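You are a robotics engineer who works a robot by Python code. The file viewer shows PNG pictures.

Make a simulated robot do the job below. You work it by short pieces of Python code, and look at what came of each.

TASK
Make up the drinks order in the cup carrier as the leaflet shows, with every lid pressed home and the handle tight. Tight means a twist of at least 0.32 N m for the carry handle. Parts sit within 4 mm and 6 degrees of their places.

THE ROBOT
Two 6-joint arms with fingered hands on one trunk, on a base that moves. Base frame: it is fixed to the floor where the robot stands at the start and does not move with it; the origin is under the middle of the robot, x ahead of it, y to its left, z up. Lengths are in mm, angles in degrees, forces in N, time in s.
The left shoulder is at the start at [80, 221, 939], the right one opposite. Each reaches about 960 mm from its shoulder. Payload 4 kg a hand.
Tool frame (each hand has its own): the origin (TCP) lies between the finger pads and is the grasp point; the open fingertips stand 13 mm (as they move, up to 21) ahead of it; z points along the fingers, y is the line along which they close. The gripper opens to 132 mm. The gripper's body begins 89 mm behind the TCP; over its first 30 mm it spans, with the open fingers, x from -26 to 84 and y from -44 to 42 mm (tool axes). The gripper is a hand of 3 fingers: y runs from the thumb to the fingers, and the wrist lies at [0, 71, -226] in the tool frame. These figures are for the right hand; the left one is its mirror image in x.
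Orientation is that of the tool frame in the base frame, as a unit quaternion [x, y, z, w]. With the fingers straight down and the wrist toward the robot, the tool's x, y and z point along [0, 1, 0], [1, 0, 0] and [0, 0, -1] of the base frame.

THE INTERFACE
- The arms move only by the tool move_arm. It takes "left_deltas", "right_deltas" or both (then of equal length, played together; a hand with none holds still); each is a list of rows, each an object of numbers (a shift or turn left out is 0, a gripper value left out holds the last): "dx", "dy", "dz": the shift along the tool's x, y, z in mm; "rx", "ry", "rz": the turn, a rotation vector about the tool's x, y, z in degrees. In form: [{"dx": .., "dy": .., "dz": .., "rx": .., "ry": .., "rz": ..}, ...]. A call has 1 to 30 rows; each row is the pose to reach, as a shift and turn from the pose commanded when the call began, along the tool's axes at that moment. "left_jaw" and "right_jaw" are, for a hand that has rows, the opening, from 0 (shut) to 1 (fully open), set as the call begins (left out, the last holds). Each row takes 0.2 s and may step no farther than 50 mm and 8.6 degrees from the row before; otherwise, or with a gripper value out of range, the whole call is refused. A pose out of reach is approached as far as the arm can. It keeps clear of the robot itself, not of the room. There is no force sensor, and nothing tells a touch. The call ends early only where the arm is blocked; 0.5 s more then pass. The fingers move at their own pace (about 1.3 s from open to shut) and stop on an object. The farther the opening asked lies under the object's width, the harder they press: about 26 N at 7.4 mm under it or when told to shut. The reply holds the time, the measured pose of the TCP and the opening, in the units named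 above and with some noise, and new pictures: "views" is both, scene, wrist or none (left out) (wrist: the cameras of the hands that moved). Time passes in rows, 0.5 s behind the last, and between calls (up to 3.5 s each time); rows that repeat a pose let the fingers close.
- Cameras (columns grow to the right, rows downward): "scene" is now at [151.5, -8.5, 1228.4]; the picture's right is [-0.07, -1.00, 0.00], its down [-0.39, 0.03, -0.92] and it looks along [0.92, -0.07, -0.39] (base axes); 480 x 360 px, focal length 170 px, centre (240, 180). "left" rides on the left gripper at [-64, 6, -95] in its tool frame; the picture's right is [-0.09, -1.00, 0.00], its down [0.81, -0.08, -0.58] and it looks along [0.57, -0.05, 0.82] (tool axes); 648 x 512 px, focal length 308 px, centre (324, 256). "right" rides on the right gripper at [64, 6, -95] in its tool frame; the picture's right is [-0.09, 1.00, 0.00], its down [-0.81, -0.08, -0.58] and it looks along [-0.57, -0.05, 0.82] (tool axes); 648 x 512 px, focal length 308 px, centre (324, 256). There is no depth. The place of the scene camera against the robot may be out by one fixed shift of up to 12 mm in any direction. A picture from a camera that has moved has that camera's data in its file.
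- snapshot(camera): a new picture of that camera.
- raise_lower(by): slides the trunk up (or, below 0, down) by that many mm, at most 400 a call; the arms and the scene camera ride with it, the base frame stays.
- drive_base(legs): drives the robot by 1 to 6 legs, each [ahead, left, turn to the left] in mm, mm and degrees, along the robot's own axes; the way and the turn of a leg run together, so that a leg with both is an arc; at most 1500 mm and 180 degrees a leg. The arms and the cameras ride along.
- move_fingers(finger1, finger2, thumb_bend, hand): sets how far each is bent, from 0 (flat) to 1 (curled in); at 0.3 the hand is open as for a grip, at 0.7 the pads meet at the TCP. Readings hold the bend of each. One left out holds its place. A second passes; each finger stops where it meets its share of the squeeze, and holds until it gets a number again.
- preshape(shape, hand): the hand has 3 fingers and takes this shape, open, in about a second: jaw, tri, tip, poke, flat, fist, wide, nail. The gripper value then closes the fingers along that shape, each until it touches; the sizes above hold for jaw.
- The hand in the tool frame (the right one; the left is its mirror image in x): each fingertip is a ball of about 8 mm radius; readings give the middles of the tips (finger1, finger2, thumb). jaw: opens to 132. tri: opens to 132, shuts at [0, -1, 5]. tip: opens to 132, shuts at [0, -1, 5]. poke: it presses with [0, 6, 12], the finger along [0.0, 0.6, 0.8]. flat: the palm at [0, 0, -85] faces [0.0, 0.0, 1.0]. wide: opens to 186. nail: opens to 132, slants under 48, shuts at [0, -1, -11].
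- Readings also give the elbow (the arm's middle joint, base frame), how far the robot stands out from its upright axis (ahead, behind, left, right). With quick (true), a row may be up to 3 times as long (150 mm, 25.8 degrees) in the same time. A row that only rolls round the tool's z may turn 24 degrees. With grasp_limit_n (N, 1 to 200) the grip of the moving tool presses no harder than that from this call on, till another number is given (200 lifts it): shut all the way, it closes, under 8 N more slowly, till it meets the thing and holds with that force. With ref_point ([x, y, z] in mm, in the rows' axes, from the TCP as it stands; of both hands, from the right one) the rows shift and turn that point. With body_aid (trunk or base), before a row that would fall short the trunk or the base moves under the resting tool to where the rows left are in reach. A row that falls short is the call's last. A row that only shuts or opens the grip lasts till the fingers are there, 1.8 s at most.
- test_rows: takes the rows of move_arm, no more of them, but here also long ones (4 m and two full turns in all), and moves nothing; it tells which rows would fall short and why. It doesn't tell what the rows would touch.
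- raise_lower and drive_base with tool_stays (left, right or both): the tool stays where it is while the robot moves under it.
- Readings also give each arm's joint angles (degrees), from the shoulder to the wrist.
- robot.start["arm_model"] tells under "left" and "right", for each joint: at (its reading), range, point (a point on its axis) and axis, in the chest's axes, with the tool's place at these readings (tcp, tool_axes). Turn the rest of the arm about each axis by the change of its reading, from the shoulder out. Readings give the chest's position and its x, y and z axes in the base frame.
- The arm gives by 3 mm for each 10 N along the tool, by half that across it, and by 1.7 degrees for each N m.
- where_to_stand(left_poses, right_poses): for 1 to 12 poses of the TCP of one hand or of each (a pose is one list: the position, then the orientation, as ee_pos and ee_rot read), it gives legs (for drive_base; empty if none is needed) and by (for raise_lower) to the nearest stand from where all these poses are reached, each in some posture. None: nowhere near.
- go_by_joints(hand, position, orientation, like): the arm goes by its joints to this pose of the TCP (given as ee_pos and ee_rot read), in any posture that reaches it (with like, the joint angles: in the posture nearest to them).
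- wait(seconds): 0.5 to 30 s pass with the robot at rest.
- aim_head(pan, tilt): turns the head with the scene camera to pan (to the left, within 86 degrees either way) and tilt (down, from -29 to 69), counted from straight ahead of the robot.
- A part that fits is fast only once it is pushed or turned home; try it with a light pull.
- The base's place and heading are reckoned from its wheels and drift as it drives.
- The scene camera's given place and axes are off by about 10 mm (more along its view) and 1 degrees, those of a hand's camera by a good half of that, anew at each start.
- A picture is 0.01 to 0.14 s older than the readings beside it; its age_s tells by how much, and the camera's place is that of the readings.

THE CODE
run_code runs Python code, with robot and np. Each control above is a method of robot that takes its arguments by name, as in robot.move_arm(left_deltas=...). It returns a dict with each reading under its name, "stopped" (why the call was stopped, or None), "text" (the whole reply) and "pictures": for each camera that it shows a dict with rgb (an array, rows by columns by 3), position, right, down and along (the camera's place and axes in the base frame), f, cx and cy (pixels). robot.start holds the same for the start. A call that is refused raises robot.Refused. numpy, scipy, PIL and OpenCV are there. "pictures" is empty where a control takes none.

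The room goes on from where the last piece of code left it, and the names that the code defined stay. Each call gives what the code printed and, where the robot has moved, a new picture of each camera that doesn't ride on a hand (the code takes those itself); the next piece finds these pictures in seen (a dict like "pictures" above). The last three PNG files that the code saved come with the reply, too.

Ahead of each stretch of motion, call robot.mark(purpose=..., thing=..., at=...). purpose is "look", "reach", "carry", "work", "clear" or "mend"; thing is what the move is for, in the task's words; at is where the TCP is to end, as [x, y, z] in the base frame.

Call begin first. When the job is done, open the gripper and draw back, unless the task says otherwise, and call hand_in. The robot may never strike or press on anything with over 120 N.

Request:
begin()

```text
The code runs in /workdir/runs/start0.
time: 0.0
left_ee_pos: [727.5, 220.6, 408.7]
left_ee_rot: [0.685, 0.685, 0.175, 0.175]
left_grip_width: 132.0
left_shape: jaw
left_bend: [0.3, 0.3, 0.3]
left_fingertips: [[-12.5, 74.9, 5.1], [12.1, 74.2, 5.4], [0.6, -75.0, 4.6]]
left_joint angles: [0.0, 37.0, 0.0, 56.0, 0.0, -104.2, 0.0]
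left_elbow: [336.4, 221.1, 663.3]
right_ee_pos: [270.7, -205.9, 986.4]
right_ee_rot: [0.707, 0.708, 0.0, 0.0]
right_grip_width: 131.9
right_shape: jaw
right_bend: [0.3, 0.3, 0.3]
right_fingertips: [[12.4, 73.8, 5.1], [-12.4, 74.4, 4.6], [-0.4, -74.5, 3.8]]
right_joint angles: [-3.4, 76.7, 0.0, 129.2, -2.4, 114.2, 1.6]
right_elbow: [454.0, -196.6, 887.7]
trunk travel left (down, up): [-191.0, 649.0]
robot x, y, heading: [0.6, 0.5, 0.0]
stands out: [807.0, 290.0, 293.0, 296.0]
chest position: [2.5, 0.1, 939.2]
chest axes: [[1.0, 0.0, -0.0033], [0.0, 1.0, -0.0001], [0.0033, 0.0001, 1.0]]
head pan, tilt: [-4.2, 22.6]
at 0 s; pictures: scene
```

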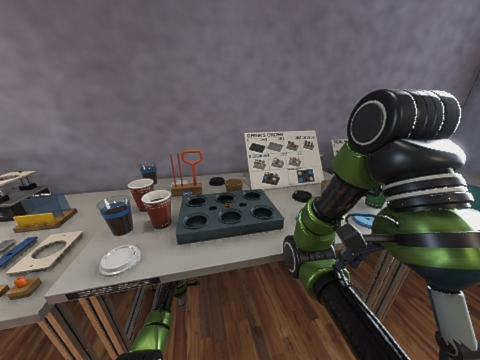

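```python
from PIL import Image
import cv2, json
print(robot.start.keys())
for k,v in robot.start.items():
    if k not in ('pictures','text'): print(k, v)
def save(p,name,scale=1,crop=None):
    im=p['rgb'] if isinstance(p,dict) else p
    if crop: im=im[crop[1]:crop[3],crop[0]:crop[2]]
    im=cv2.resize(np.asarray(im,dtype=np.uint8),None,fx=scale,fy=scale,interpolation=cv2.INTER_CUBIC)
    Image.fromarray(im).save(name)
r=robot.snapshot(camera='scene'); print(r['text']); S0=r['pictures']['scene']
print({k:v for k,v in S0.items() if k!='rgb'})
save(S0,'s.png',3)
r=robot.snapshot(camera='left'); L0=r['pictures']['left']; save(L0,'l.png',1)
r=robot.snapshot(camera='right'); R0=r['pictures']['right']; save(R0,'r.png',1)
```

```text
dict_keys(['stopped', 'text', 'time', 'left_ee_pos', 'left_ee_rot', 'left_grip_width', 'left_shape', 'left_bend', 'left_fingertips', 'left_joint angles', 'left_elbow', 'right_ee_pos', 'right_ee_rot', 'right_grip_width', 'right_shape', 'right_bend', 'right_fingertips', 'right_joint angles', 'right_elbow', 'trunk travel left (down, up)', 'robot x, y, heading', 'stands out', 'chest position', 'chest axes', 'head pan, tilt', 'pictures', 'arm_model'])
stopped None
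time 0.0
left_ee_pos [727.5, 220.6, 408.7]
left_ee_rot [0.685, 0.685, 0.175, 0.175]
left_grip_width 132.0
left_shape jaw
left_bend [0.3, 0.3, 0.3]
left_fingertips [[-12.5, 74.9, 5.1], [12.1, 74.2, 5.4], [0.6, -75.0, 4.6]]
left_joint angles [0.0, 37.0, 0.0, 56.0, 0.0, -104.2, 0.0]
left_elbow [336.4, 221.1, 663.3]
right_ee_pos [270.7, -205.9, 986.4]
right_ee_rot [0.707, 0.708, 0.0, 0.0]
right_grip_width 131.9
right_shape jaw
right_bend [0.3, 0.3, 0.3]
right_fingertips [[12.4, 73.8, 5.1], [-12.4, 74.4, 4.6], [-0.4, -74.5, 3.8]]
right_joint angles [-3.4, 76.7, 0.0, 129.2, -2.4, 114.2, 1.6]
right_elbow [454.0, -196.6, 887.7]
trunk travel left (down, up) [-191.0, 649.0]
robot x, y, heading [0.6, 0.5, 0.0]
stands out [807.0, 290.0, 293.0, 296.0]
chest position [2.5, 0.1, 939.2]
chest axes [[1.0, 0.0, -0.0033], [0.0, 1.0, -0.0001], [0.0033, 0.0001, 1.0]]
head pan, tilt [-4.2, 22.6]
arm_model {'left': {'at': [0.0, 37.05, 0.0, 55.96, 0.0, -104.23, 0.01], 'range': [[-107.0, 107.0], [-66.0, 124.0], [0.0, 0.0], [2.0, 147.0], [-164.0, 164.0], [-115.0, 115.0], [-172.0, 172.0]], 'point': [[76.5, 220.7, 104.0], [76.9, 220.8, 0.4], [144.9, 220.8, -89.1], [334.0, 220.8, -275.2], [445.4, 220.8, -306.9], [677.6, 220.8, -294.0], [664.2, 220.8, -362.7]], 'axis': [[-0.0033, -0.0001, 1.0], [0.0, -1.0, -0.0001], [0.0, 0.0, 0.0], [0.0, -1.0, -0.0001], [-0.9984, 0.0, -0.0558], [0.0, -1.0, -0.0001], [0.1913, -0.0001, 0.9815]], 'slides': [False, False, False, False, False, False, False], 'tcp': [725.0, 220.8, -525.6], 'tool_axes': [[-0.0002, 1.0, 0.0001], [0.8749, 0.0001, 0.4844], [0.4844, 0.0002, -0.8749]]}, 'right': {'at': [-3.35, 76.7, 0.0, 129.22, -2.35, 114.24, 1.6], 'range': [[-107.0, 107.0], [-66.0, 124.0], [0.0, 0.0], [2.0, 147.0], [-164.0, 164.0], [-115.0, 115.0], [-172.0, 172.0]], 'point':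 [[76.5, -220.9, 104.0], [76.9, -220.9, 0.4], [186.2, -214.5, -25.1], [450.1, -199.1, -47.7], [436.0, -199.9, 67.3], [333.8, -205.8, 276.1], [289.1, -205.8, 222.2]], 'axis': [[0.0033, 0.0001, -1.0], [0.0584, -0.9983, 0.0001], [0.0, 0.0, 0.0], [0.0584, -0.9983, 0.0001], [-0.4395, -0.0256, 0.8979], [0.0216, -0.9996, -0.018], [-0.6384, 0.0001, -0.7697]], 'slides': [False, False, False, False, False, False, False], 'tcp': [264.3, -205.8, 50.1], 'tool_axes': [[0.0, 1.0, 0.0001], [1.0, 0.0, 0.0057], [0.0057, 0.0001, -1.0]]}}
taken
{'position': array([ 151.5,   -8.5, 1228.4]), 'right': array([-7.270e-02, -9.974e-01,  3.000e-04]), 'down': array([-0.3859,  0.0278, -0.9221]), 'along': array([ 0.9197, -0.0671, -0.3869]), 'f': 169.9, 'cx': 240.0, 'cy': 180.0, 'age_s': 0.033}
at 0 s; pictures: s.png, l.png, r.png
```

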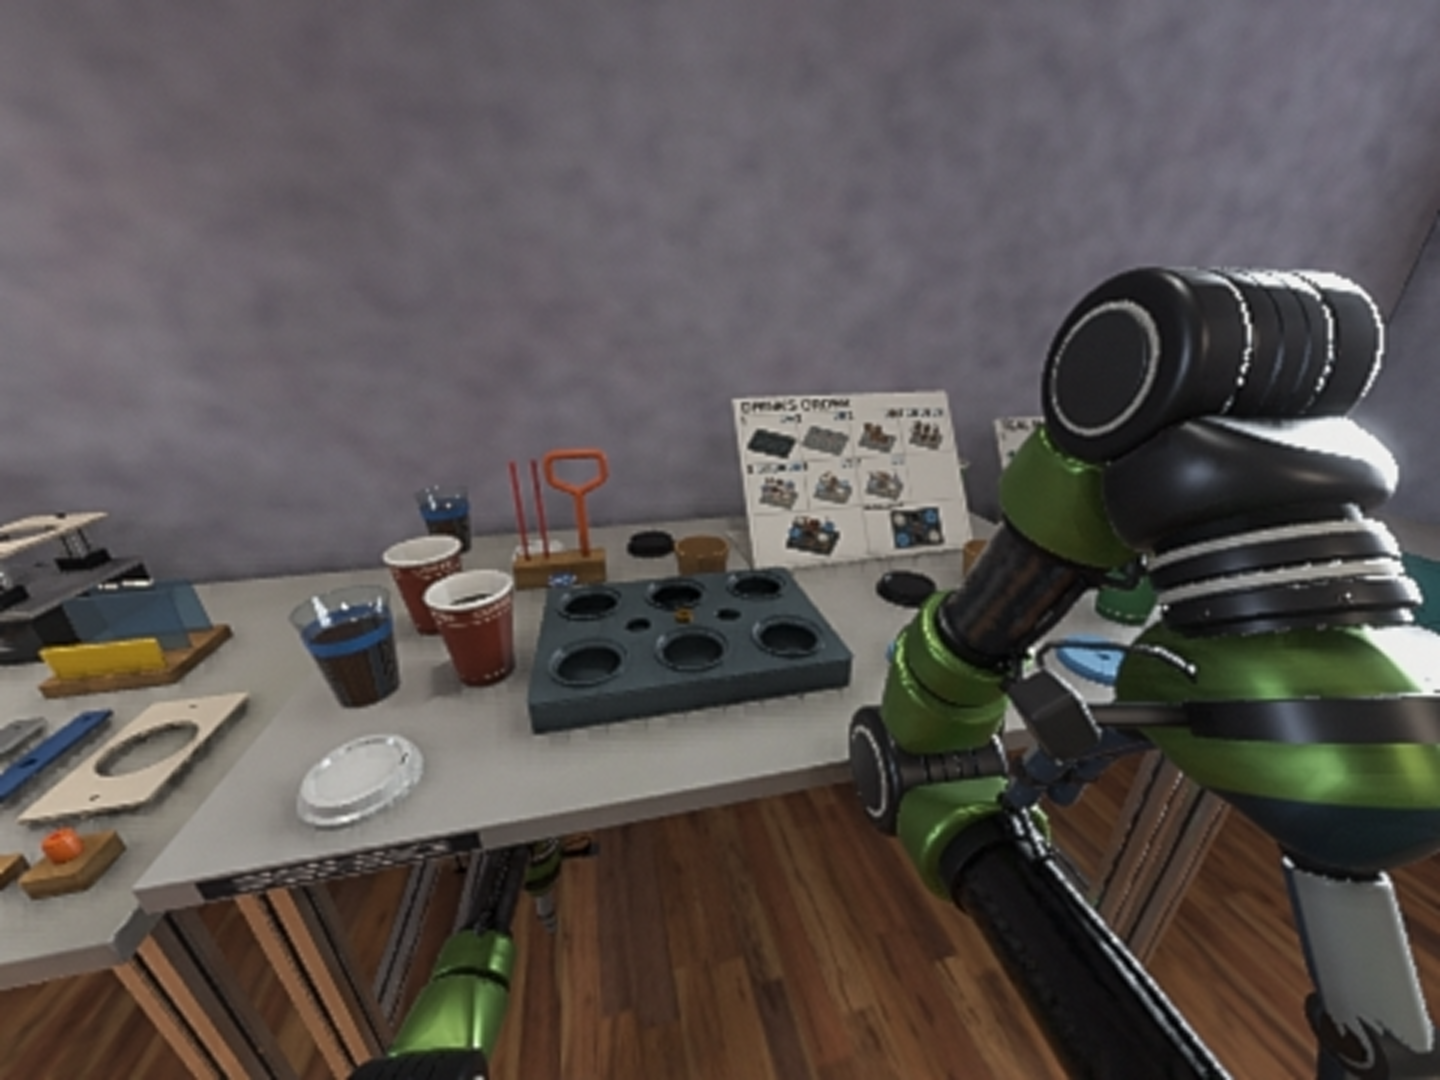

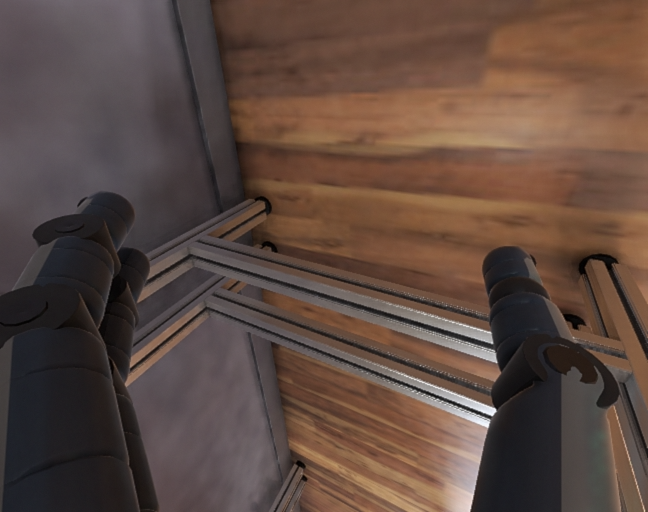

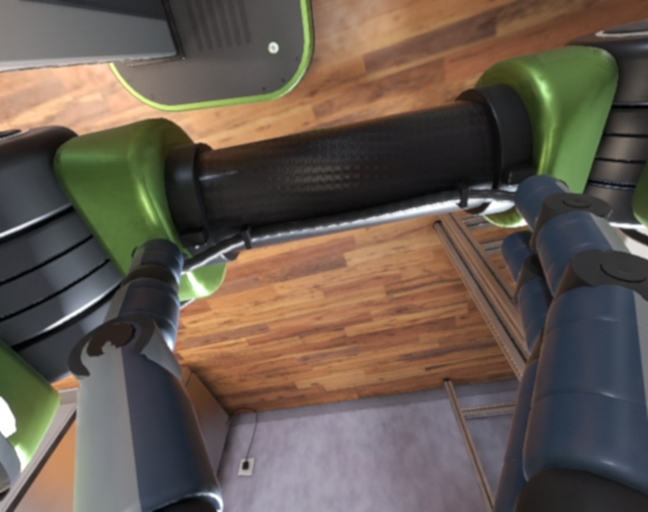

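```python
def snap(cam,n=1):
    ps=[robot.snapshot(camera=cam)['pictures'][cam] for _ in range(n)]
    p=dict(ps[-1]); p['rgb']=np.mean([q['rgb'].astype(float) for q in ps],0).round().astype(np.uint8)
    return p
S0=snap('scene',8)
save(S0,'a.png',10,(230,120,340,200))
save(S0,'b.png',6,(80,135,330,300))
```

```text
at 0 s; pictures: a.png, b.png
```

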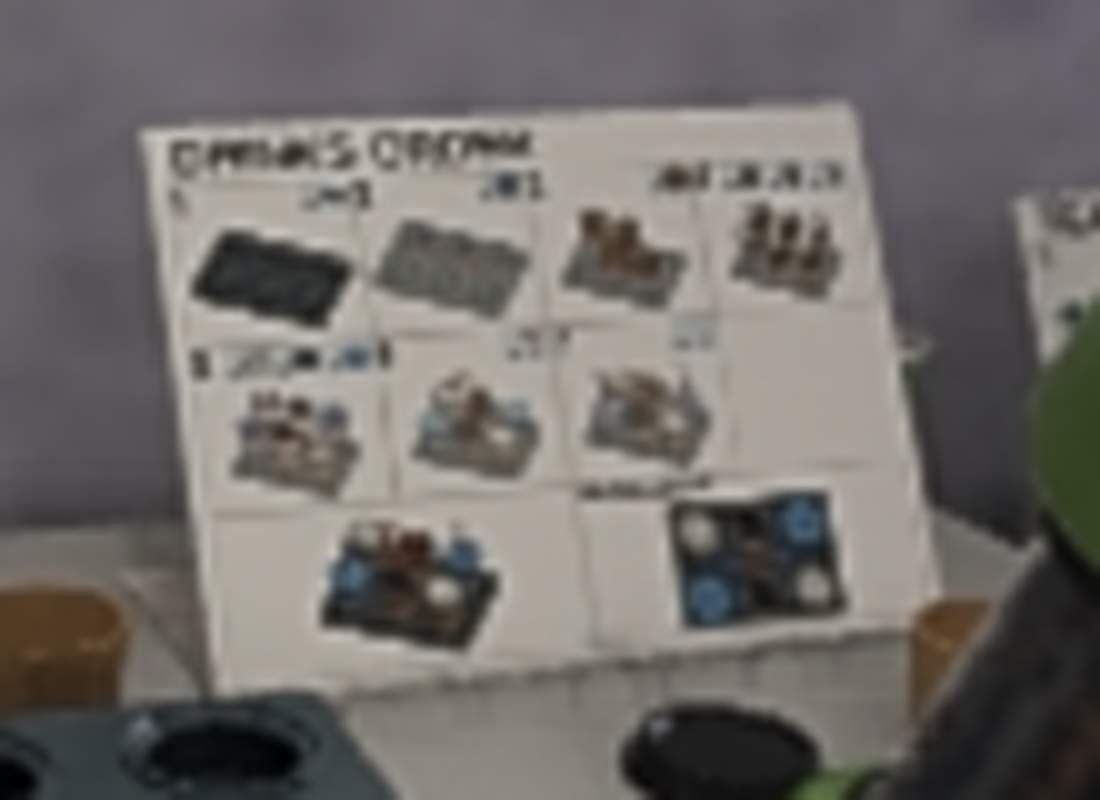

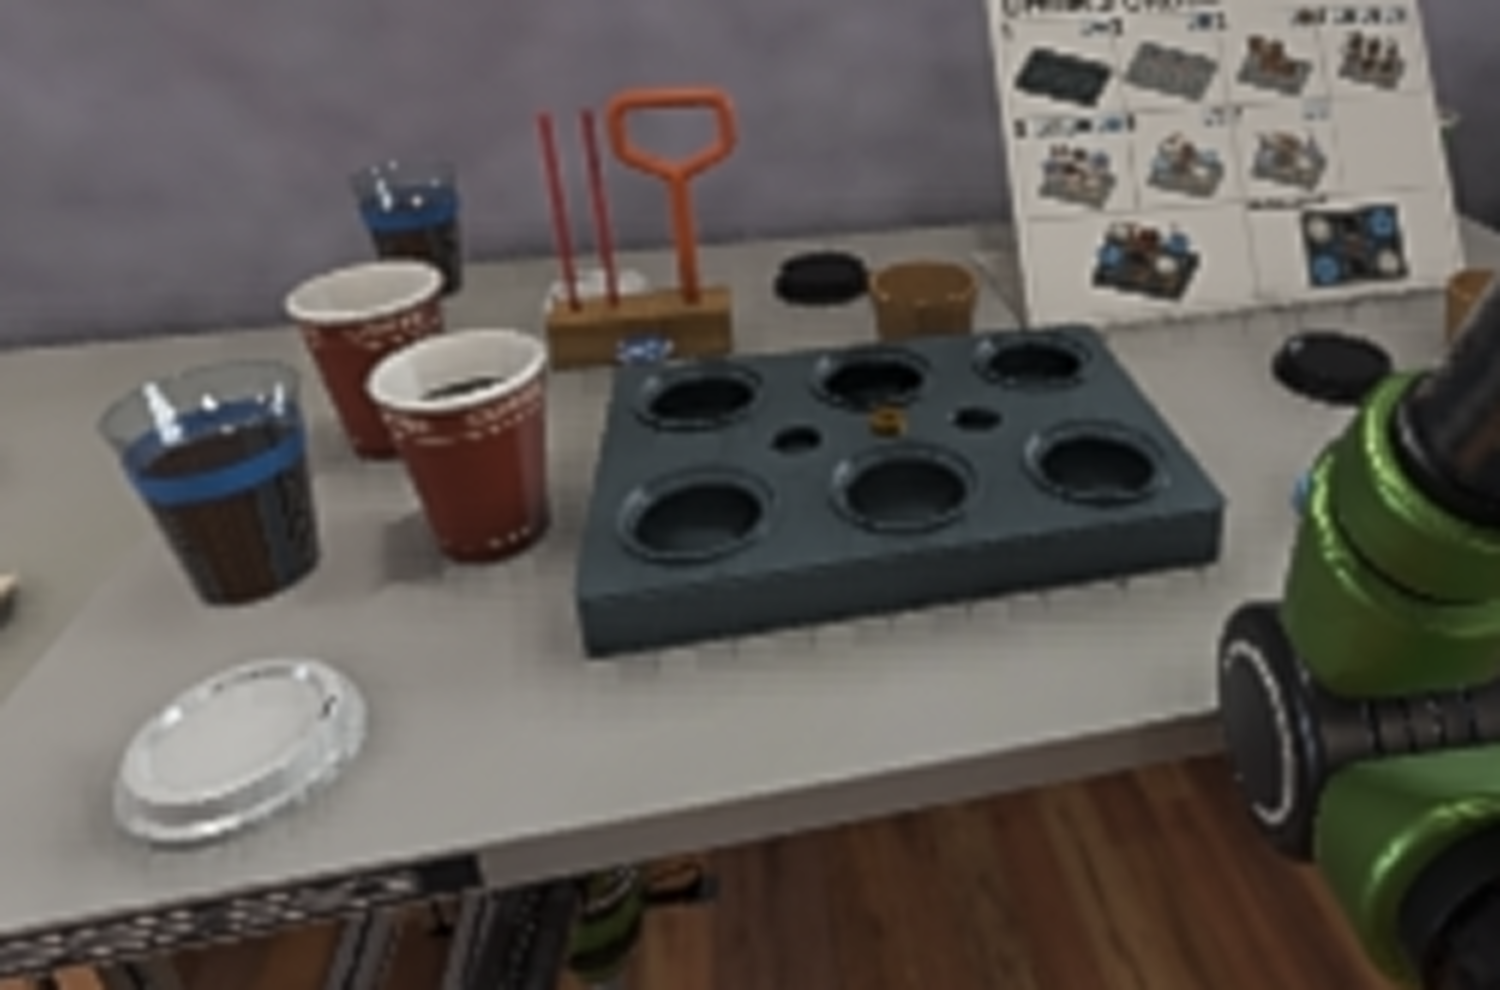

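```python
from scipy.spatial.transform import Rotation as Rot
from scipy.optimize import least_squares
np.set_printoptions(precision=1,suppress=True,linewidth=160)
def ray(p,u,v):
    d=np.array(p['along'])+np.array(p['right'])*(u-p['cx'])/p['f']+np.array(p['down'])*(v-p['cy'])/p['f']
    return np.array(p['position'],float),d/np.linalg.norm(d)
def hit(p,u,v,z):
    o,d=ray(p,u,v); return o+d*(z-o[2])/d[2]
def proj(p,X):
    X=np.atleast_2d(X)-np.array(p['position'])
    z=X@np.array(p['along'])
    return np.stack([p['cx']+p['f']*(X@np.array(p['right']))/z,p['cy']+p['f']*(X@np.array(p['down']))/z],1)
def tri(obs):
    A=np.zeros((3,3));b=np.zeros(3)
    for p,u,v in obs:
        o,d=ray(p,u,v);M=np.eye(3)-np.outer(d,d);A+=M;b+=M@o
    X=np.linalg.solve(A,b)
    return X,[np.round(proj(p,X)[0]-[u,v],1) for p,u,v in obs]
print({k:v for k,v in L0.items() if k!='rgb'})
for uv in [(598,264),(574,321),(262,204),(268,247),(300,465),(235,130),(285,400)]:
    print(uv,hit(L0,*uv,5))
for z in [750,800,850,900,950]:
    print(z,[hit(S0,u/3,v/3,z) for u,v in [(135,890),(850,760),(532,732),(850,686),(400,565),(960,510),(265,900)]])
save(S0,'a.png',6,(0,250,240,360))
```

```text
{'position': array([686.7, 157.7, 492.6]), 'right': array([-0.9, -0.1, -0.5]), 'down': array([-0.3,  0.8,  0.5]), 'along': array([ 0.3,  0.6, -0.7]), 'f': 307.8, 'cx': 324.0, 'cy': 256.0, 'age_s': 0.025}
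(598, 264) [500.6 373.5   5. ]
(574, 321) [480.4 474.1   5. ]
(262, 204) [1075.7  463.     5. ]
(268, 247) [1061.1  570.     5. ]
(300, 465) [ 914. 1584.    5.]
(235, 130) [1138.5  321.1    5. ]
(285, 400) [ 997.9 1174.6    5. ]
750 [array([497.6, 505.7, 750. ]), array([ 599.3, -197.2,  750. ]), array([673.4, 194.3, 750. ]), array([ 732.5, -238.9,  750. ]), array([1198.8,  611.7,  750. ]), array([1458.2, -783.1,  750. ]), array([479.5, 379.8, 750. ])]
800 [array([461.4, 451.9, 800. ]), array([ 552.5, -177.4,  800. ]), array([618.9, 173.1, 800. ]), array([ 671.8, -214.8,  800. ]), array([1089.3,  546.9,  800. ]), array([1321.7, -702.2,  800. ]), array([445.2, 339.2, 800. ])]
850 [array([425.2, 398.2, 850. ]), array([ 505.7, -157.7,  850. ]), array([564.3, 151.9, 850. ]), array([ 611.1, -190.8,  850. ]), array([979.9, 482.1, 850. ]), array([1185.1, -621.2,  850. ]), array([411. , 298.6, 850. ])]
900 [array([389.1, 344.5, 900. ]), array([ 458.9, -138. ,  900. ]), array([509.8, 130.7, 900. ]), array([ 550.4, -166.7,  900. ]), array([870.4, 417.2, 900. ]), array([1048.5, -540.3,  900. ]), array([376.7, 258.1, 900. ])]
950 [array([352.9, 290.7, 950. ]), array([ 412.1, -118.3,  950. ]), array([455.2, 109.5, 950. ]), array([ 489.6, -142.6,  950. ]), array([761. , 352.4, 950. ]), array([ 911.9, -459.3,  950. ]), array([342.4, 217.5, 950. ])]
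at 0 s; pictures: a.png
```

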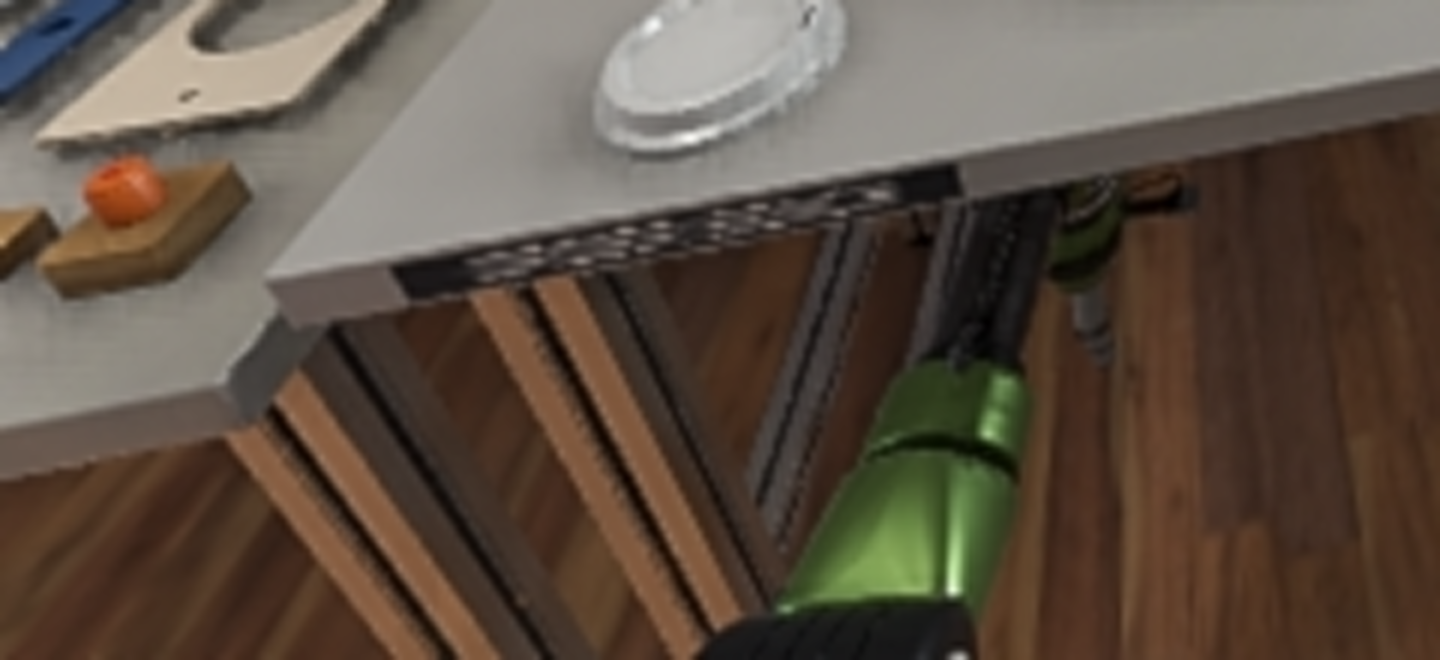

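```python
AM=robot.start['arm_model']
ST=dict(robot.start)
IDX=[0,1,3,4,5,6]
def _rot(a,t):
    K=np.array([[0,-a[2],a[1]],[a[2],0,-a[0]],[-a[1],a[0],0]]);return np.eye(3)+np.sin(t)*K+(1-np.cos(t))*K@K
def fk_chest(h,q):
    m=AM[h];R=np.eye(3);t=np.zeros(3);pts=[]
    for i in IDX:
        a=np.array(m['axis'][i],float);a/=np.linalg.norm(a);p=np.array(m['point'][i],float)
        pts.append(R@p+t)
        Ri=_rot(a,np.radians(q[i]-m['at'][i]));ti=p-Ri@p
        t=R@ti+t;R=R@Ri
    T=np.array(m['tool_axes'],float).T
    u,s,vt=np.linalg.svd(T);T=u@vt
    return R@np.array(m['tcp'])+t,R@T,np.array(pts)
def chest(st=None):
    st=st or ST
    C=np.array(st['chest axes'],float).T;u,s,vt=np.linalg.svd(C)
    return np.array(st['chest position'],float),u@vt
def fk(h,q,ch=None):
    c,C=ch or chest();p,R,pts=fk_chest(h,q)
    return c+C@p,C@R,c+pts@C.T
def lims(h):
    r=np.array(AM[h]['range'],float);return r[IDX,0],r[IDX,1]
def q7(x):
    q=np.zeros(7);q[IDX]=x;return q
def ik(h,p,R,q0,ch=None):
    lo,hi=lims(h);ch=ch or chest()
    def f(x):
        pp,RR,_=fk(h,q7(x),ch)
        return np.r_[pp-p,200*Rot.from_matrix(R.T@RR).as_rotvec()]
    x0=np.clip(np.array(q0,float)[IDX],lo+.01,hi-.01)
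    s=least_squares(f,x0,bounds=(lo,hi),max_nfev=60,xtol=1e-5,ftol=1e-6)
    return q7(s.x),np.linalg.norm(s.fun)
def margin(h,q):
    lo,hi=lims(h);x=np.array(q)[IDX];return np.minimum(x-lo,hi-x).min()
for h in ['left','right']:
    p,R,pts=fk(h,ST[h+'_joint angles']);print(p,ST[h+'_ee_pos']);print(R);print(pts)
for h in ['left','right']:
    p,R,pts=fk_chest(h,[0,84,0,6,0,0,0]);print(h,p);print(np.round(R*100));print(pts)
```

```text
[725.6 220.8 410.9] [727.5, 220.6, 408.7]
[[-0.   0.9  0.5]
 [ 1.   0.  -0. ]
 [-0.   0.5 -0.9]]
[[  79.3  220.8 1042.9]
 [  79.4  220.9  939.3]
 [ 335.3  220.9  662.7]
 [ 446.6  220.9  630.6]
 [ 678.9  220.9  642.7]
 [ 665.3  220.9  574. ]]
[ 266.8 -205.4  988.6] [270.7, -205.9, 986.4]
[[-0.  1.  0.]
 [ 1.  0.  0.]
 [ 0.  0. -1.]]
[[  79.3 -220.8 1043. ]
 [  79.4 -220.8  939.4]
 [ 452.4 -198.7  890. ]
 [ 438.7 -199.5 1005.1]
 [ 337.3 -205.4 1214.3]
 [ 292.4 -205.4 1160.6]]
left [1013.9  220.7   54.9]
[[  0. -65.  76.]
 [100.  -0.  -0.]
 [  0.  76.  65.]]
[[ 76.5 220.7 104. ]
 [ 76.9 220.8   0.4]
 [453.8 220.8   0.1]
 [563.4 220.8 -37.4]
 [795.9 220.8 -36.7]
 [865.9 220.8 -36.4]]
right [1014.  -220.9   55. ]
[[  0. -65.  76.]
 [100.  -0.  -0.]
 [  0.  76.  65.]]
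[[  76.5 -220.9  104. ]
 [  76.9 -220.9    0.4]
 [ 453.8 -220.9    0.2]
 [ 563.4 -220.9  -37.4]
 [ 796.  -220.9  -36.6]
 [ 866.  -220.9  -36.3]]
at 0 s; pictures: none, as the robot has not moved
```

```python
robot.mark(purpose='look',thing='the parts on the table',at=ST['right_ee_pos'])
r=robot.aim_head(pan=-15,tilt=35); ST=r
S1=snap('scene',8)
print({k:v for k,v in S1.items() if k!='rgb'})
save(S1,'s.png',3)
```

```text
{'position': array([ 140.6,  -28.6, 1203.7]), 'right': array([-0.3, -1. ,  0. ]), 'down': array([-0.6,  0.1, -0.8]), 'along': array([ 0.8, -0.2, -0.6]), 'f': 169.9, 'cx': 240.0, 'cy': 180.0, 'age_s': 0.037}
at 1 s; pictures: scene, s.png
```

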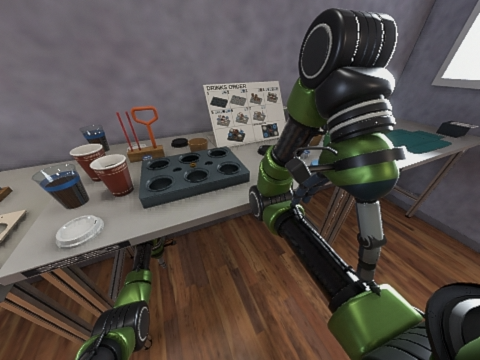

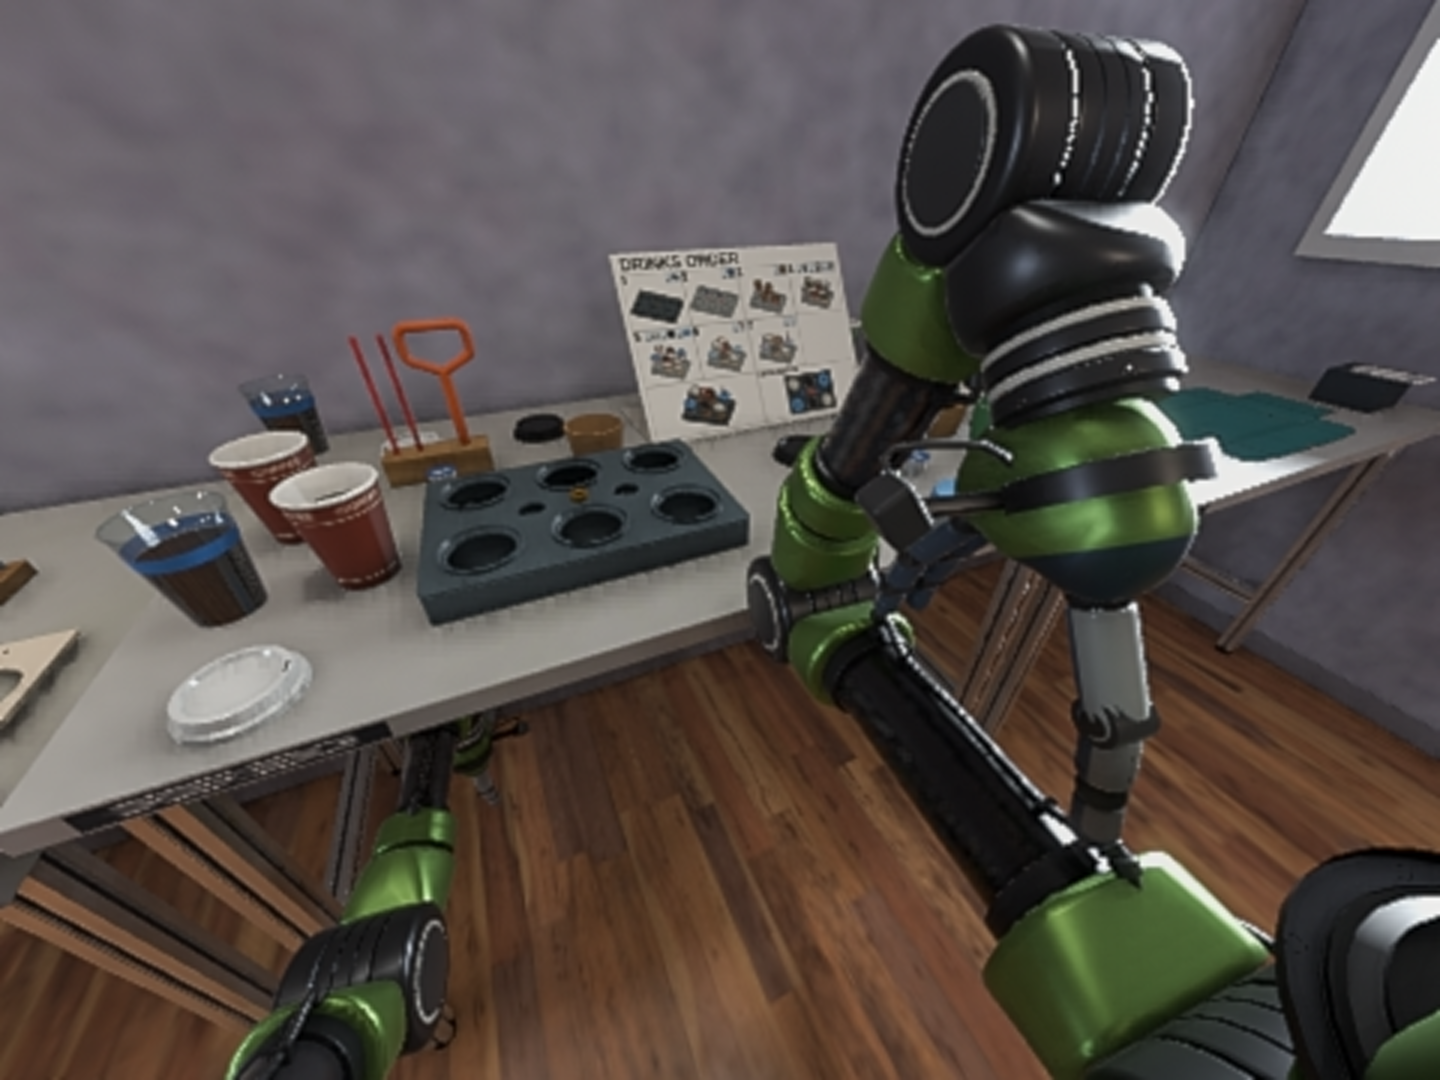

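```python
from scipy.spatial.transform import Slerp
def Rdown(psi,pitch=0,paz=None):
    # tool y at azimuth psi, z down; optional lean of z by pitch toward azimuth paz
    c,s=np.cos(np.radians(psi)),np.sin(np.radians(psi))
    y=np.array([c,s,0.]);z=np.array([0,0,-1.]);R=np.stack([np.cross(y,z),y,z],1)
    if pitch:
        a=np.radians(paz);ax=np.array([np.sin(a),-np.cos(a),0])
        R=Rot.from_rotvec(ax*np.radians(pitch)).as_matrix()@R
    return R
def meas(h,st=None):
    st=st or ST
    return np.array(st[h+'_ee_pos'],float),Rot.from_quat(st[h+'_ee_rot']).as_matrix()
CMD={}
def sync(hs=('left','right')):
    for h in hs: CMD[h]=meas(h)
sync()
def dense(start,wps,blend=40):
    P=[start[0]]+[np.array(w[0],float) for w in wps];Rs=[start[1]]+[w[1] for w in wps]
    pts=[P[0]];qs=[Rot.from_matrix(Rs[0]).as_quat()]
    for i in range(len(P)-1):
        ang=np.degrees(Rot.from_matrix(Rs[i].T@Rs[i+1]).magnitude())
        n=max(2,int(np.ceil(max(np.linalg.norm(P[i+1]-P[i]),ang*5.8))))
        t=np.linspace(0,1,n+1)[1:]
        q=Slerp([0,1],Rot.from_matrix([Rs[i],Rs[i+1]]))(t).as_quat()
        for k in range(n):
            pts.append(P[i]+(P[i+1]-P[i])*t[k]);qq=q[k]
            qs.append(qq if qq@qs[-1]>0 else -qq)
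    D=np.c_[np.array(pts),np.array(qs)]
    if blend>0 and len(wps)>1:
        N=len(D);c=np.r_[np.zeros((1,7)),np.cumsum(D,0)];E=D.copy()
        for i in range(N):
            w=int(min(blend,i,N-1-i));E[i]=(c[i+w+1]-c[i-w])/(2*w+1)
        D=E
    return D
def sample(D,step=40,rstep=7.5,n=None,ease=True,minn=1):
    r=Rot.from_quat(D[:,3:]);da=np.degrees((r[:-1].inv()*r[1:]).magnitude());dp=np.linalg.norm(np.diff(D[:,:3],axis=0),axis=1)
    s=np.r_[0,np.cumsum(np.maximum(dp/step,da/rstep)+1e-9)]
    if n is None: n=max(minn,int(np.ceil(s[-1]+(1.5 if ease and s[-1]>1 else 0))))
    w=np.ones(n)
    if ease and n>=4: w[0]=w[-1]=0.45;w[1]=w[-2]=0.85
    elif ease and n==3: w[0]=w[-1]=0.7
    u=np.cumsum(w)/w.sum()*s[-1]
    out=[]
    for x in u:
        d=np.array([np.interp(x,s,D[:,k]) for k in range(7)])
        out.append((d[:3],Rot.from_quat(d[3:]).as_matrix()))
    return out
def to_rows(h,poses,base=None):
    p0,R0_=base or CMD[h];rows=[]
    for p,R in poses:
        d=R0_.T@(p-p0);rv=np.degrees(Rot.from_matrix(R0_.T@R).as_rotvec())
        rows.append(dict(dx=float(d[0]),dy=float(d[1]),dz=float(d[2]),rx=float(rv[0]),ry=float(rv[1]),rz=float(rv[2])))
    return rows
def check(h,poses,q0=None,ch=None,verbose=True,every=1):
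    q=np.array(ST[h+'_joint angles'] if q0 is None else q0,float);worst=0;mm=999
    for i,(p,R) in enumerate(poses):
        q,e=ik(h,p,R,q,ch);worst=max(worst,e);mm=min(mm,margin(h,q))
        if verbose and (i%every==0 or i==len(poses)-1):
            pts=fk(h,q,ch)[2];print(i,p,'q',q[IDX],'err %.1f'%e,'elb',pts[2],'wr',pts[4])
    print(h,'rows',len(poses),'worst err %.1f'%worst,'min margin %.1f'%mm)
    return q
def plan(h,wps,step=40,rstep=7.5,blend=40,n=None,ease=True,minn=1):
    return sample(dense(CMD[h],wps,blend),step,rstep,n,ease,minn)
def report(hs=('left','right')):
    for h in hs:
        p,R=meas(h);cp,cR=CMD[h]
        print(h,'pos',p,'d',p-cp,'rot d',np.degrees(Rot.from_matrix(R@cR.T).as_rotvec()).round(2),'w',ST[h+'_grip_width'],'q',np.array(ST[h+'_joint angles'])[IDX])
def run(left=None,right=None,lj=None,rj=None,quiet=False,**kw):
    global ST
    PL={'left':left,'right':right};J={'left':lj,'right':rj}
    hs=[h for h in PL if PL[h]];n=max(len(PL[h]) for h in hs)
    for h in hs: PL[h]=list(PL[h])+[PL[h][-1]]*(n-len(PL[h]))
    nch=int(np.ceil(n/30));sz=int(np.ceil(n/nch))
    for k in range(0,n,sz):
        a=dict(kw)
        for h in hs:
            a[h+'_deltas']=to_rows(h,PL[h][k:k+sz])
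            if J[h] is not None and k==0: a[h+'_jaw']=float(J[h])
        ST=robot.move_arm(**a)
        for h in hs: CMD[h]=PL[h][k:k+sz][-1]
        if ST['stopped']:
            print('STOPPED',ST['stopped']);print(ST['text']);report(hs);sync(hs);return False
    if not quiet: report(hs)
    return True
pl=plan('left',[((520,215,420),Rdown(-15,25,0)),((270,270,440),Rdown(-90,12,0))])
check('left',pl)
print(robot.test_rows(left_deltas=to_rows('left',pl))['text'])
```

```text
0 [709.7 220.2 409.6] q [  -0.2   34.2   60.7   -0.8 -106.7   -1.1] err 0.0 elb [321.4 220.  650.4] wr [665.5 218.8 641.9]
1 [676.9 219.3 411.4] q [  -0.6   28.4   70.7   -2.3 -111.4   -3.2] err 0.0 elb [291.1 218.7 627.5] wr [634.7 215.2 644. ]
2 [638.3 218.3 413.5] q [  -1.1   22.    80.8   -4.2 -115.    -5.8] err 2.8 elb [254.9 217.5 605.8] wr [596.8 210.9 644.5]
3 [599.7 217.2 415.7] q [  -1.6   14.7   90.4   -6.2 -115.    -8.6] err 14.3 elb [211.1 217.1 586.2] wr [551.  207.4 638.8]
4 [561.  216.1 417.8] q [  -2.3    7.8   99.1   -8.1 -115.   -11.3] err 22.4 elb [167.8 217.4 572.9] wr [505.8 204.1 635.8]
5 [522.4 216.7 420. ] q [  -2.8    1.4  106.6  -10.8 -115.   -15.9] err 27.6 elb [126.3 218.6 565.4] wr [462.9 202.  635.1]
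6 [492.1 221.1 422.2] q [  -3.    -3.1  111.9  -15.1 -115.   -24.2] err 28.6 elb [ 96.8 220.  562.8] wr [432.4 202.7 637.1]
7 [468.2 226.4 424.1] q [  -3.    -6.3  115.7  -19.3 -115.   -32.8] err 26.7 elb [ 76.2 221.  562.4] wr [410.9 203.5 640.4]
8 [444.3 231.7 426.1] q [  -3.2   -9.1  119.2  -23.4 -115.   -41. ] err 22.9 elb [ 57.2 222.1 563.1] wr [391.  203.5 644.6]
9 [420.4 236.9 428. ] q [  -3.6  -11.8  122.4  -27.3 -115.   -49. ] err 17.4 elb [ 39.6 223.4 564.5] wr [372.4 202.4 649.3]
10 [396.6 242.2 429.9] q [  -4.3  -14.4  125.5  -31.  -115.   -56.4] err 10.4 elb [ 22.9 225.1 566.7] wr [354.8 200.1 654.2]
11 [372.7 247.4 431.8] q [  -5.4  -16.9  128.3  -34.5 -115.   -63.3] err 2.1 elb [  6.8 227.8 569.5] wr [337.6 196.3 659. ]
12 [348.8 252.7 433.7] q [  -6.2  -20.8  131.5  -36.9 -112.2  -69.4] err 0.0 elb [-17.9 231.5 575.4] wr [313.6 195.4 660.3]
13 [324.9 257.9 435.6] q [  -6.8  -25.4  134.5  -38.7 -108.   -74.8] err 0.0 elb [-46.4 236.  584.4] wr [286.8 196.  660.6]
14 [301.  263.2 437.5] q [  -7.5  -30.3  137.4  -40.1 -103.4  -79.5] err 0.0 elb [-75.7 241.4 596.4] wr [259.4 197.1 660.7]
15 [280.7 267.6 439.1] q [ -8.2 -34.7 139.6 -41.1 -99.  -83. ] err 0.0 elb [-101.   246.8  609.4] wr [235.8 198.4 660.7]
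16 [270. 270. 440.] q [ -8.6 -37.1 140.7 -41.6 -96.6 -84.7] err 0.0 elb [-114.5  250.   617.4] wr [223.1 199.3 660.7]
left rows 17 worst err 28.6 min margin 0.0
left hand would fall short: row 4, 5, 6, 7, 8, 9, 10, 11, 12, 13, 14, 15, 16, 17 (row 4: joint 5 at its end (1 is at the shoulder); short by 40.0 mm and 3.0 degrees; another posture of the arm reaches the last pose; with body_aid the robot looks for a place from which the rows are in reach)
left fingertips at the last pose, as now bent (base frame): [[259.0, 195.0, 432.0], [283.0, 196.0, 437.0], [271.0, 345.0, 435.0]]
at 1 s; pictures: scene
```

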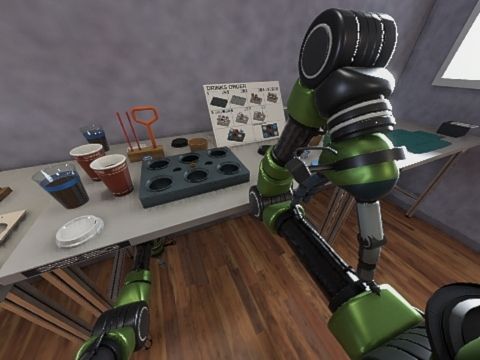

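```python
def jdense(h,qs,end=None,N=200):
    q0=np.array(ST[h+'_joint angles'],float);Q=[q0]+[np.array(q,float) for q in qs]
    L=np.r_[0,np.cumsum([np.abs(Q[i+1]-Q[i]).max()+1e-6 for i in range(len(Q)-1)])]
    from scipy.interpolate import PchipInterpolator
    f=PchipInterpolator(L/L[-1],np.array(Q));ch=chest()
    p0,R0_,_=fk(h,q0,ch);dp0=CMD[h][0]-p0;dr0=Rot.from_matrix(CMD[h][1]@R0_.T).as_rotvec()
    p1,R1,_=fk(h,Q[-1],ch)
    dp1,dr1=(end[0]-p1,Rot.from_matrix(end[1]@R1.T).as_rotvec()) if end else (dp0,dr0)
    D=[];last=None
    for t in np.linspace(0,1,N):
        p,R,_=fk(h,f(t),ch)
        qq=(Rot.from_rotvec(dr0*(1-t)+dr1*t)*Rot.from_matrix(R)).as_quat()
        if last is not None and qq@last<0: qq=-qq
        last=qq;D.append(np.r_[p+dp0*(1-t)+dp1*t,qq])
    return np.array(D)
pl=sample(jdense('left',[q7([0,-2,102,-18,-102,-35]),q7([-5,-35,138,-41,-95,-84])]),step=45,rstep=8)
check('left',pl)
print(robot.test_rows(left_deltas=to_rows('left',pl))['text'])
```

```text
0 [711.8 222.4 397.8] q [  -0.    33.8   59.3   -1.5 -103.7   -2.7] err 0.0 elb [319.5 220.8 648.8] wr [663.  220.7 629.1]
1 [680.4 225.6 381. ] q [  -0.    26.7   67.8   -4.3 -103.6   -8. ] err 0.0 elb [282.  220.8 621.5] wr [626.  220.7 611. ]
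2 [640.9 229.3 367.4] q [  -0.    18.9   77.3   -7.7 -103.4  -14.5] err 0.0 elb [236.7 220.8 596.8] wr [580.8 220.7 595.9]
3 [599.8 233.1 359.7] q [  -0.    11.6   86.   -11.1 -102.9  -21.2] err 0.0 elb [191.6 220.8 579.5] wr [535.7 220.8 586.9]
4 [558.2 237.3 356.8] q [  -0.     4.7   94.   -14.6 -102.4  -28.1] err 0.0 elb [147.9 220.9 568.7] wr [491.7 220.8 583. ]
5 [516.4 242.  357.6] q [  -0.    -1.7  101.4  -18.1 -101.8  -35.1] err 0.0 elb [106.2 220.9 563.4] wr [449.7 220.8 583.4]
6 [475.7 246.  361.9] q [  -0.2   -7.7  108.2  -21.6 -101.2  -42.3] err 0.0 elb [ 66.8 220.9 562.6] wr [410.  219.6 587.4]
7 [438.7 249.  368.8] q [  -0.7  -13.   114.2  -24.9 -100.4  -49.3] err 0.0 elb [ 31.7 221.5 565.4] wr [374.6 217.3 594.2]
8 [404.8 252.1 377.6] q [ -1.4 -17.9 119.5 -28.1 -99.5 -56.1] err 0.0 elb [  0.5 222.7 570.8] wr [343.1 214.7 602.7]
9 [373.6 256.  387.8] q [ -2.1 -22.3 124.3 -31.2 -98.5 -62.7] err 0.0 elb [-27.5 224.8 577.9] wr [314.7 212.2 612.5]
10 [344.7 261.1 399. ] q [ -3.  -26.3 128.7 -34.2 -97.5 -69.3] err 0.0 elb [-52.6 227.7 586.4] wr [289.1 210.  623. ]
11 [317.9 267.6 411. ] q [ -3.8 -30.1 132.8 -37.2 -96.4 -75.8] err 0.0 elb [-75.3 231.2 595.8] wr [266.  208.4 633.9]
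12 [296.6 274.2 421.9] q [ -4.6 -33.  135.9 -39.7 -95.5 -81.3] err 0.0 elb [-92.7 234.7 604.3] wr [248.1 207.4 643.4]
13 [285.9 278.2 427.8] q [ -5.  -34.6 137.5 -41.  -95.  -84.2] err 0.0 elb [-101.4  236.6  609. ] wr [239.2 207.  648.4]
left rows 14 worst err 0.0 min margin 9.5
every row is in reach
left fingertips at the last pose, as now bent (base frame): [[279.0, 203.0, 420.0], [302.0, 204.0, 425.0], [283.0, 353.0, 422.0]]
at 1 s; pictures: scene
```

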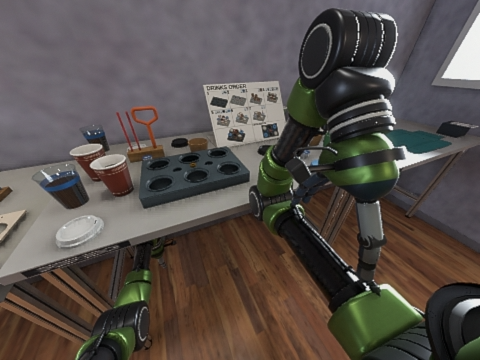

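```python
robot.mark(purpose='clear',thing='left hand out from under the table',at=list(map(float,pl[-1][0])))
ok=run(left=pl)
print(ST['stands out'])
if ok:
    robot.mark(purpose='look',thing='the parts on the table, from working height',at=[286,278,828])
    ST=robot.raise_lower(by=400);print(ST['text']);sync()
    S2=snap('scene',8);save(S2,'s.png',3)
```

```text
left pos [286.  276.7 427.8] d [ 0.1 -1.5 -0. ] rot d [ 0.2 -0.1  0.3] w 132.0 q [ -5.6 -34.9 137.6 -41.2 -95.2 -83.3]
[524.0, 290.0, 364.0, 296.0]
time: 10.0
left_ee_pos: [287.9, 277.4, 826.4]
left_ee_rot: [0.993, 0.028, 0.113, 0.0]
left_grip_width: 132.0
left_shape: jaw
left_bend: [0.3, 0.3, 0.3]
left_fingertips: [[-12.5, 74.9, 5.1], [12.1, 74.2, 5.4], [0.6, -75.0, 4.6]]
left_joint angles: [-5.6, -34.8, 0.0, 137.6, -41.2, -95.3, -83.3]
left_elbow: [-103.1, 234.7, 1009.5]
right_ee_pos: [271.3, -204.6, 1386.4]
right_ee_rot: [0.707, 0.708, 0.0, 0.0]
right_grip_width: 131.9
right_shape: jaw
right_bend: [0.3, 0.3, 0.3]
right_fingertips: [[12.4, 73.8, 5.1], [-12.4, 74.4, 4.6], [-0.4, -74.5, 3.8]]
right_joint angles: [-3.4, 76.5, 0.0, 129.0, -2.4, 114.5, 1.6]
right_elbow: [452.4, -199.2, 1289.4]
trunk travel left (down, up): [-591.0, 249.0]
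robot x, y, heading: [0.6, 0.5, 0.0]
stands out: [525.0, 290.0, 364.0, 296.0]
chest position: [2.3, 0.2, 1337.9]
chest axes: [[1.0, 0.0, -0.0016], [0.0, 1.0, -0.0001], [0.0016, 0.0001, 1.0]]
head pan, tilt: [-15.0, 34.9]
at 10 s; pictures: scene, s.png
```

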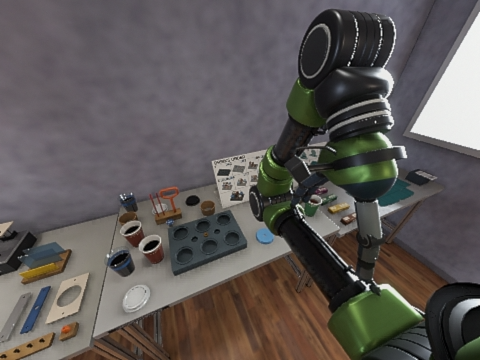

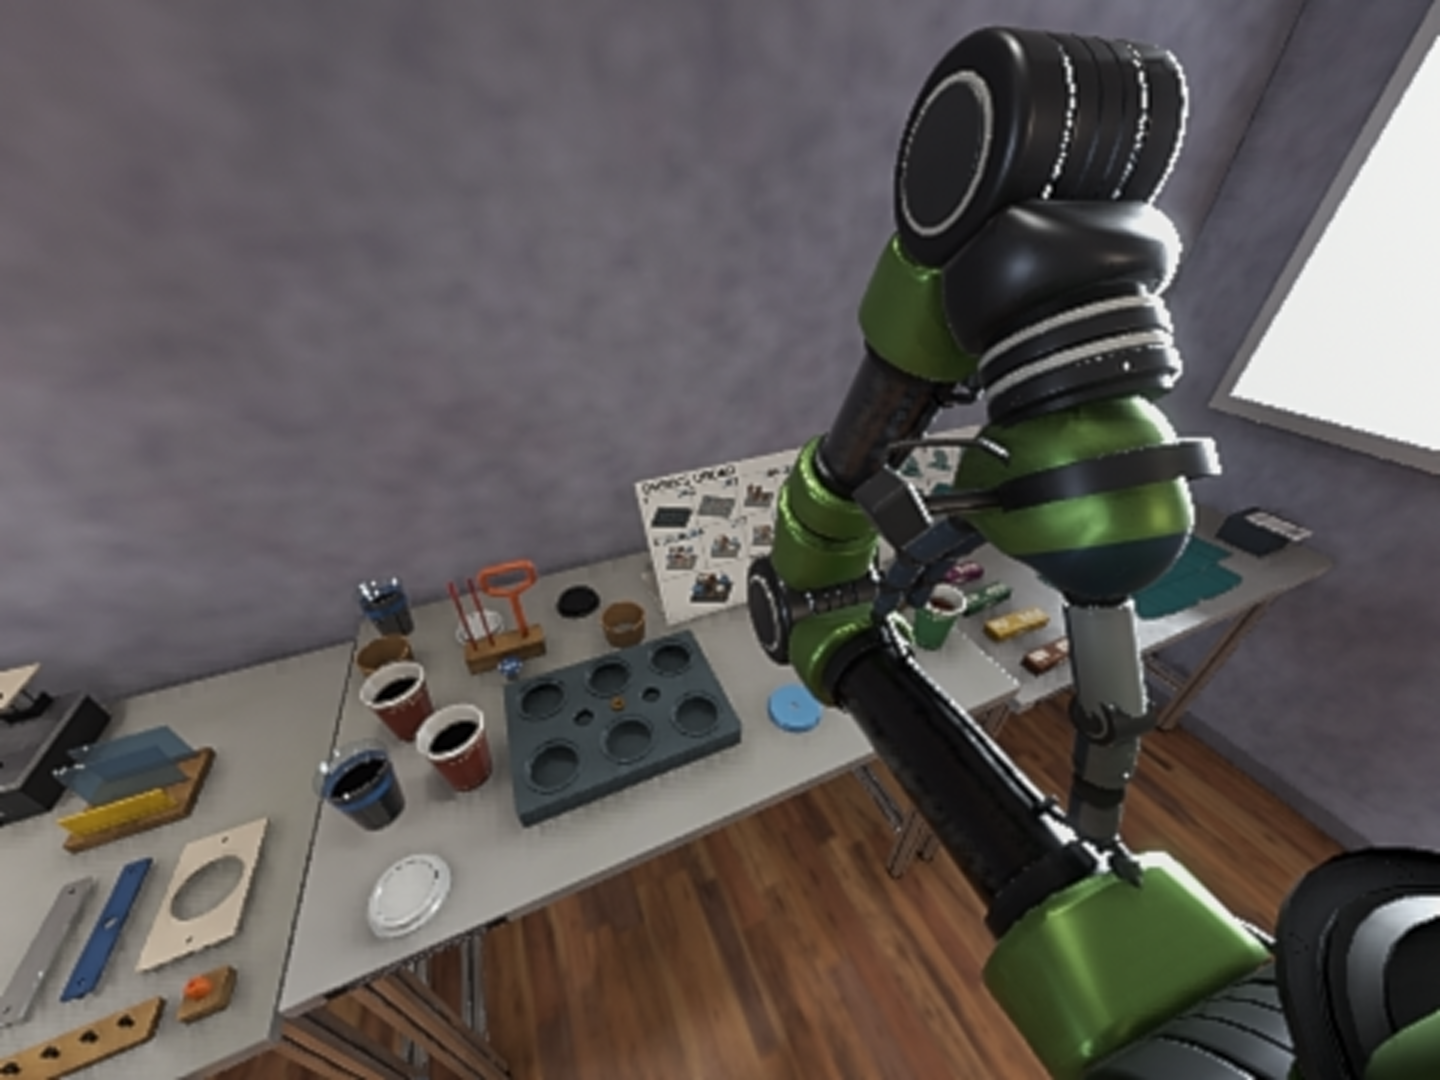

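```python
def T3(*a):
    obs=[(p,uv[0]/3,uv[1]/3) for p,uv in zip([S0,S1,S2],a) if uv]
    X,e=tri(obs);return X,np.abs(e).max()
for n,a in dict(tablecorner=[(135,890),None,(278,1013)],carFLb=[(533,733),(432,623),(525,826)],carFRb=[(850,686),(747,545),(741,741)],nut=[(683,613),(579,492),(617,702)],leafTL=[(732,398),(610,254),(635,482)],leafBL=[(757,572),None,(670,624)],whitelid=[(362,778),(240,692),(411,893)],handletop=[(575,452),(432,322),(507,565)],blacklid=[(650,540),(540,425),(578,599)],coffee1=[(470,587),(325,487),(451,729)],straw=[(512,462),(352,338),(450,583)],farblue=[(443,492),(275,385),(380,593)]).items():
    print(n,*T3(*a))
```

```text
tablecorner [425.1 402.3 847.5] 1.6
carFLb [558.3 147.4 854.1] 0.5
carFRb [ 613.  -191.   847.1] 0.4
nut [703.5  -3.2 897.7] 0.3
leafTL [1055.3  -97.1 1112.6] 0.4
leafBL [ 910.8 -127.   848.9] 0.2
whitelid [506.1 282.  860.2] 0.6
handletop [ 918.2  150.5 1054.5] 0.5
blacklid [1024.    55.   862.8] 0.4
coffee1 [668.1 230.9 960. ] 1.1
straw [ 906.3  243.1 1043.5] 0.2
farblue [1018.5  404.4  964. ] 0.6
at 10 s; pictures: none, as the robot has not moved
```

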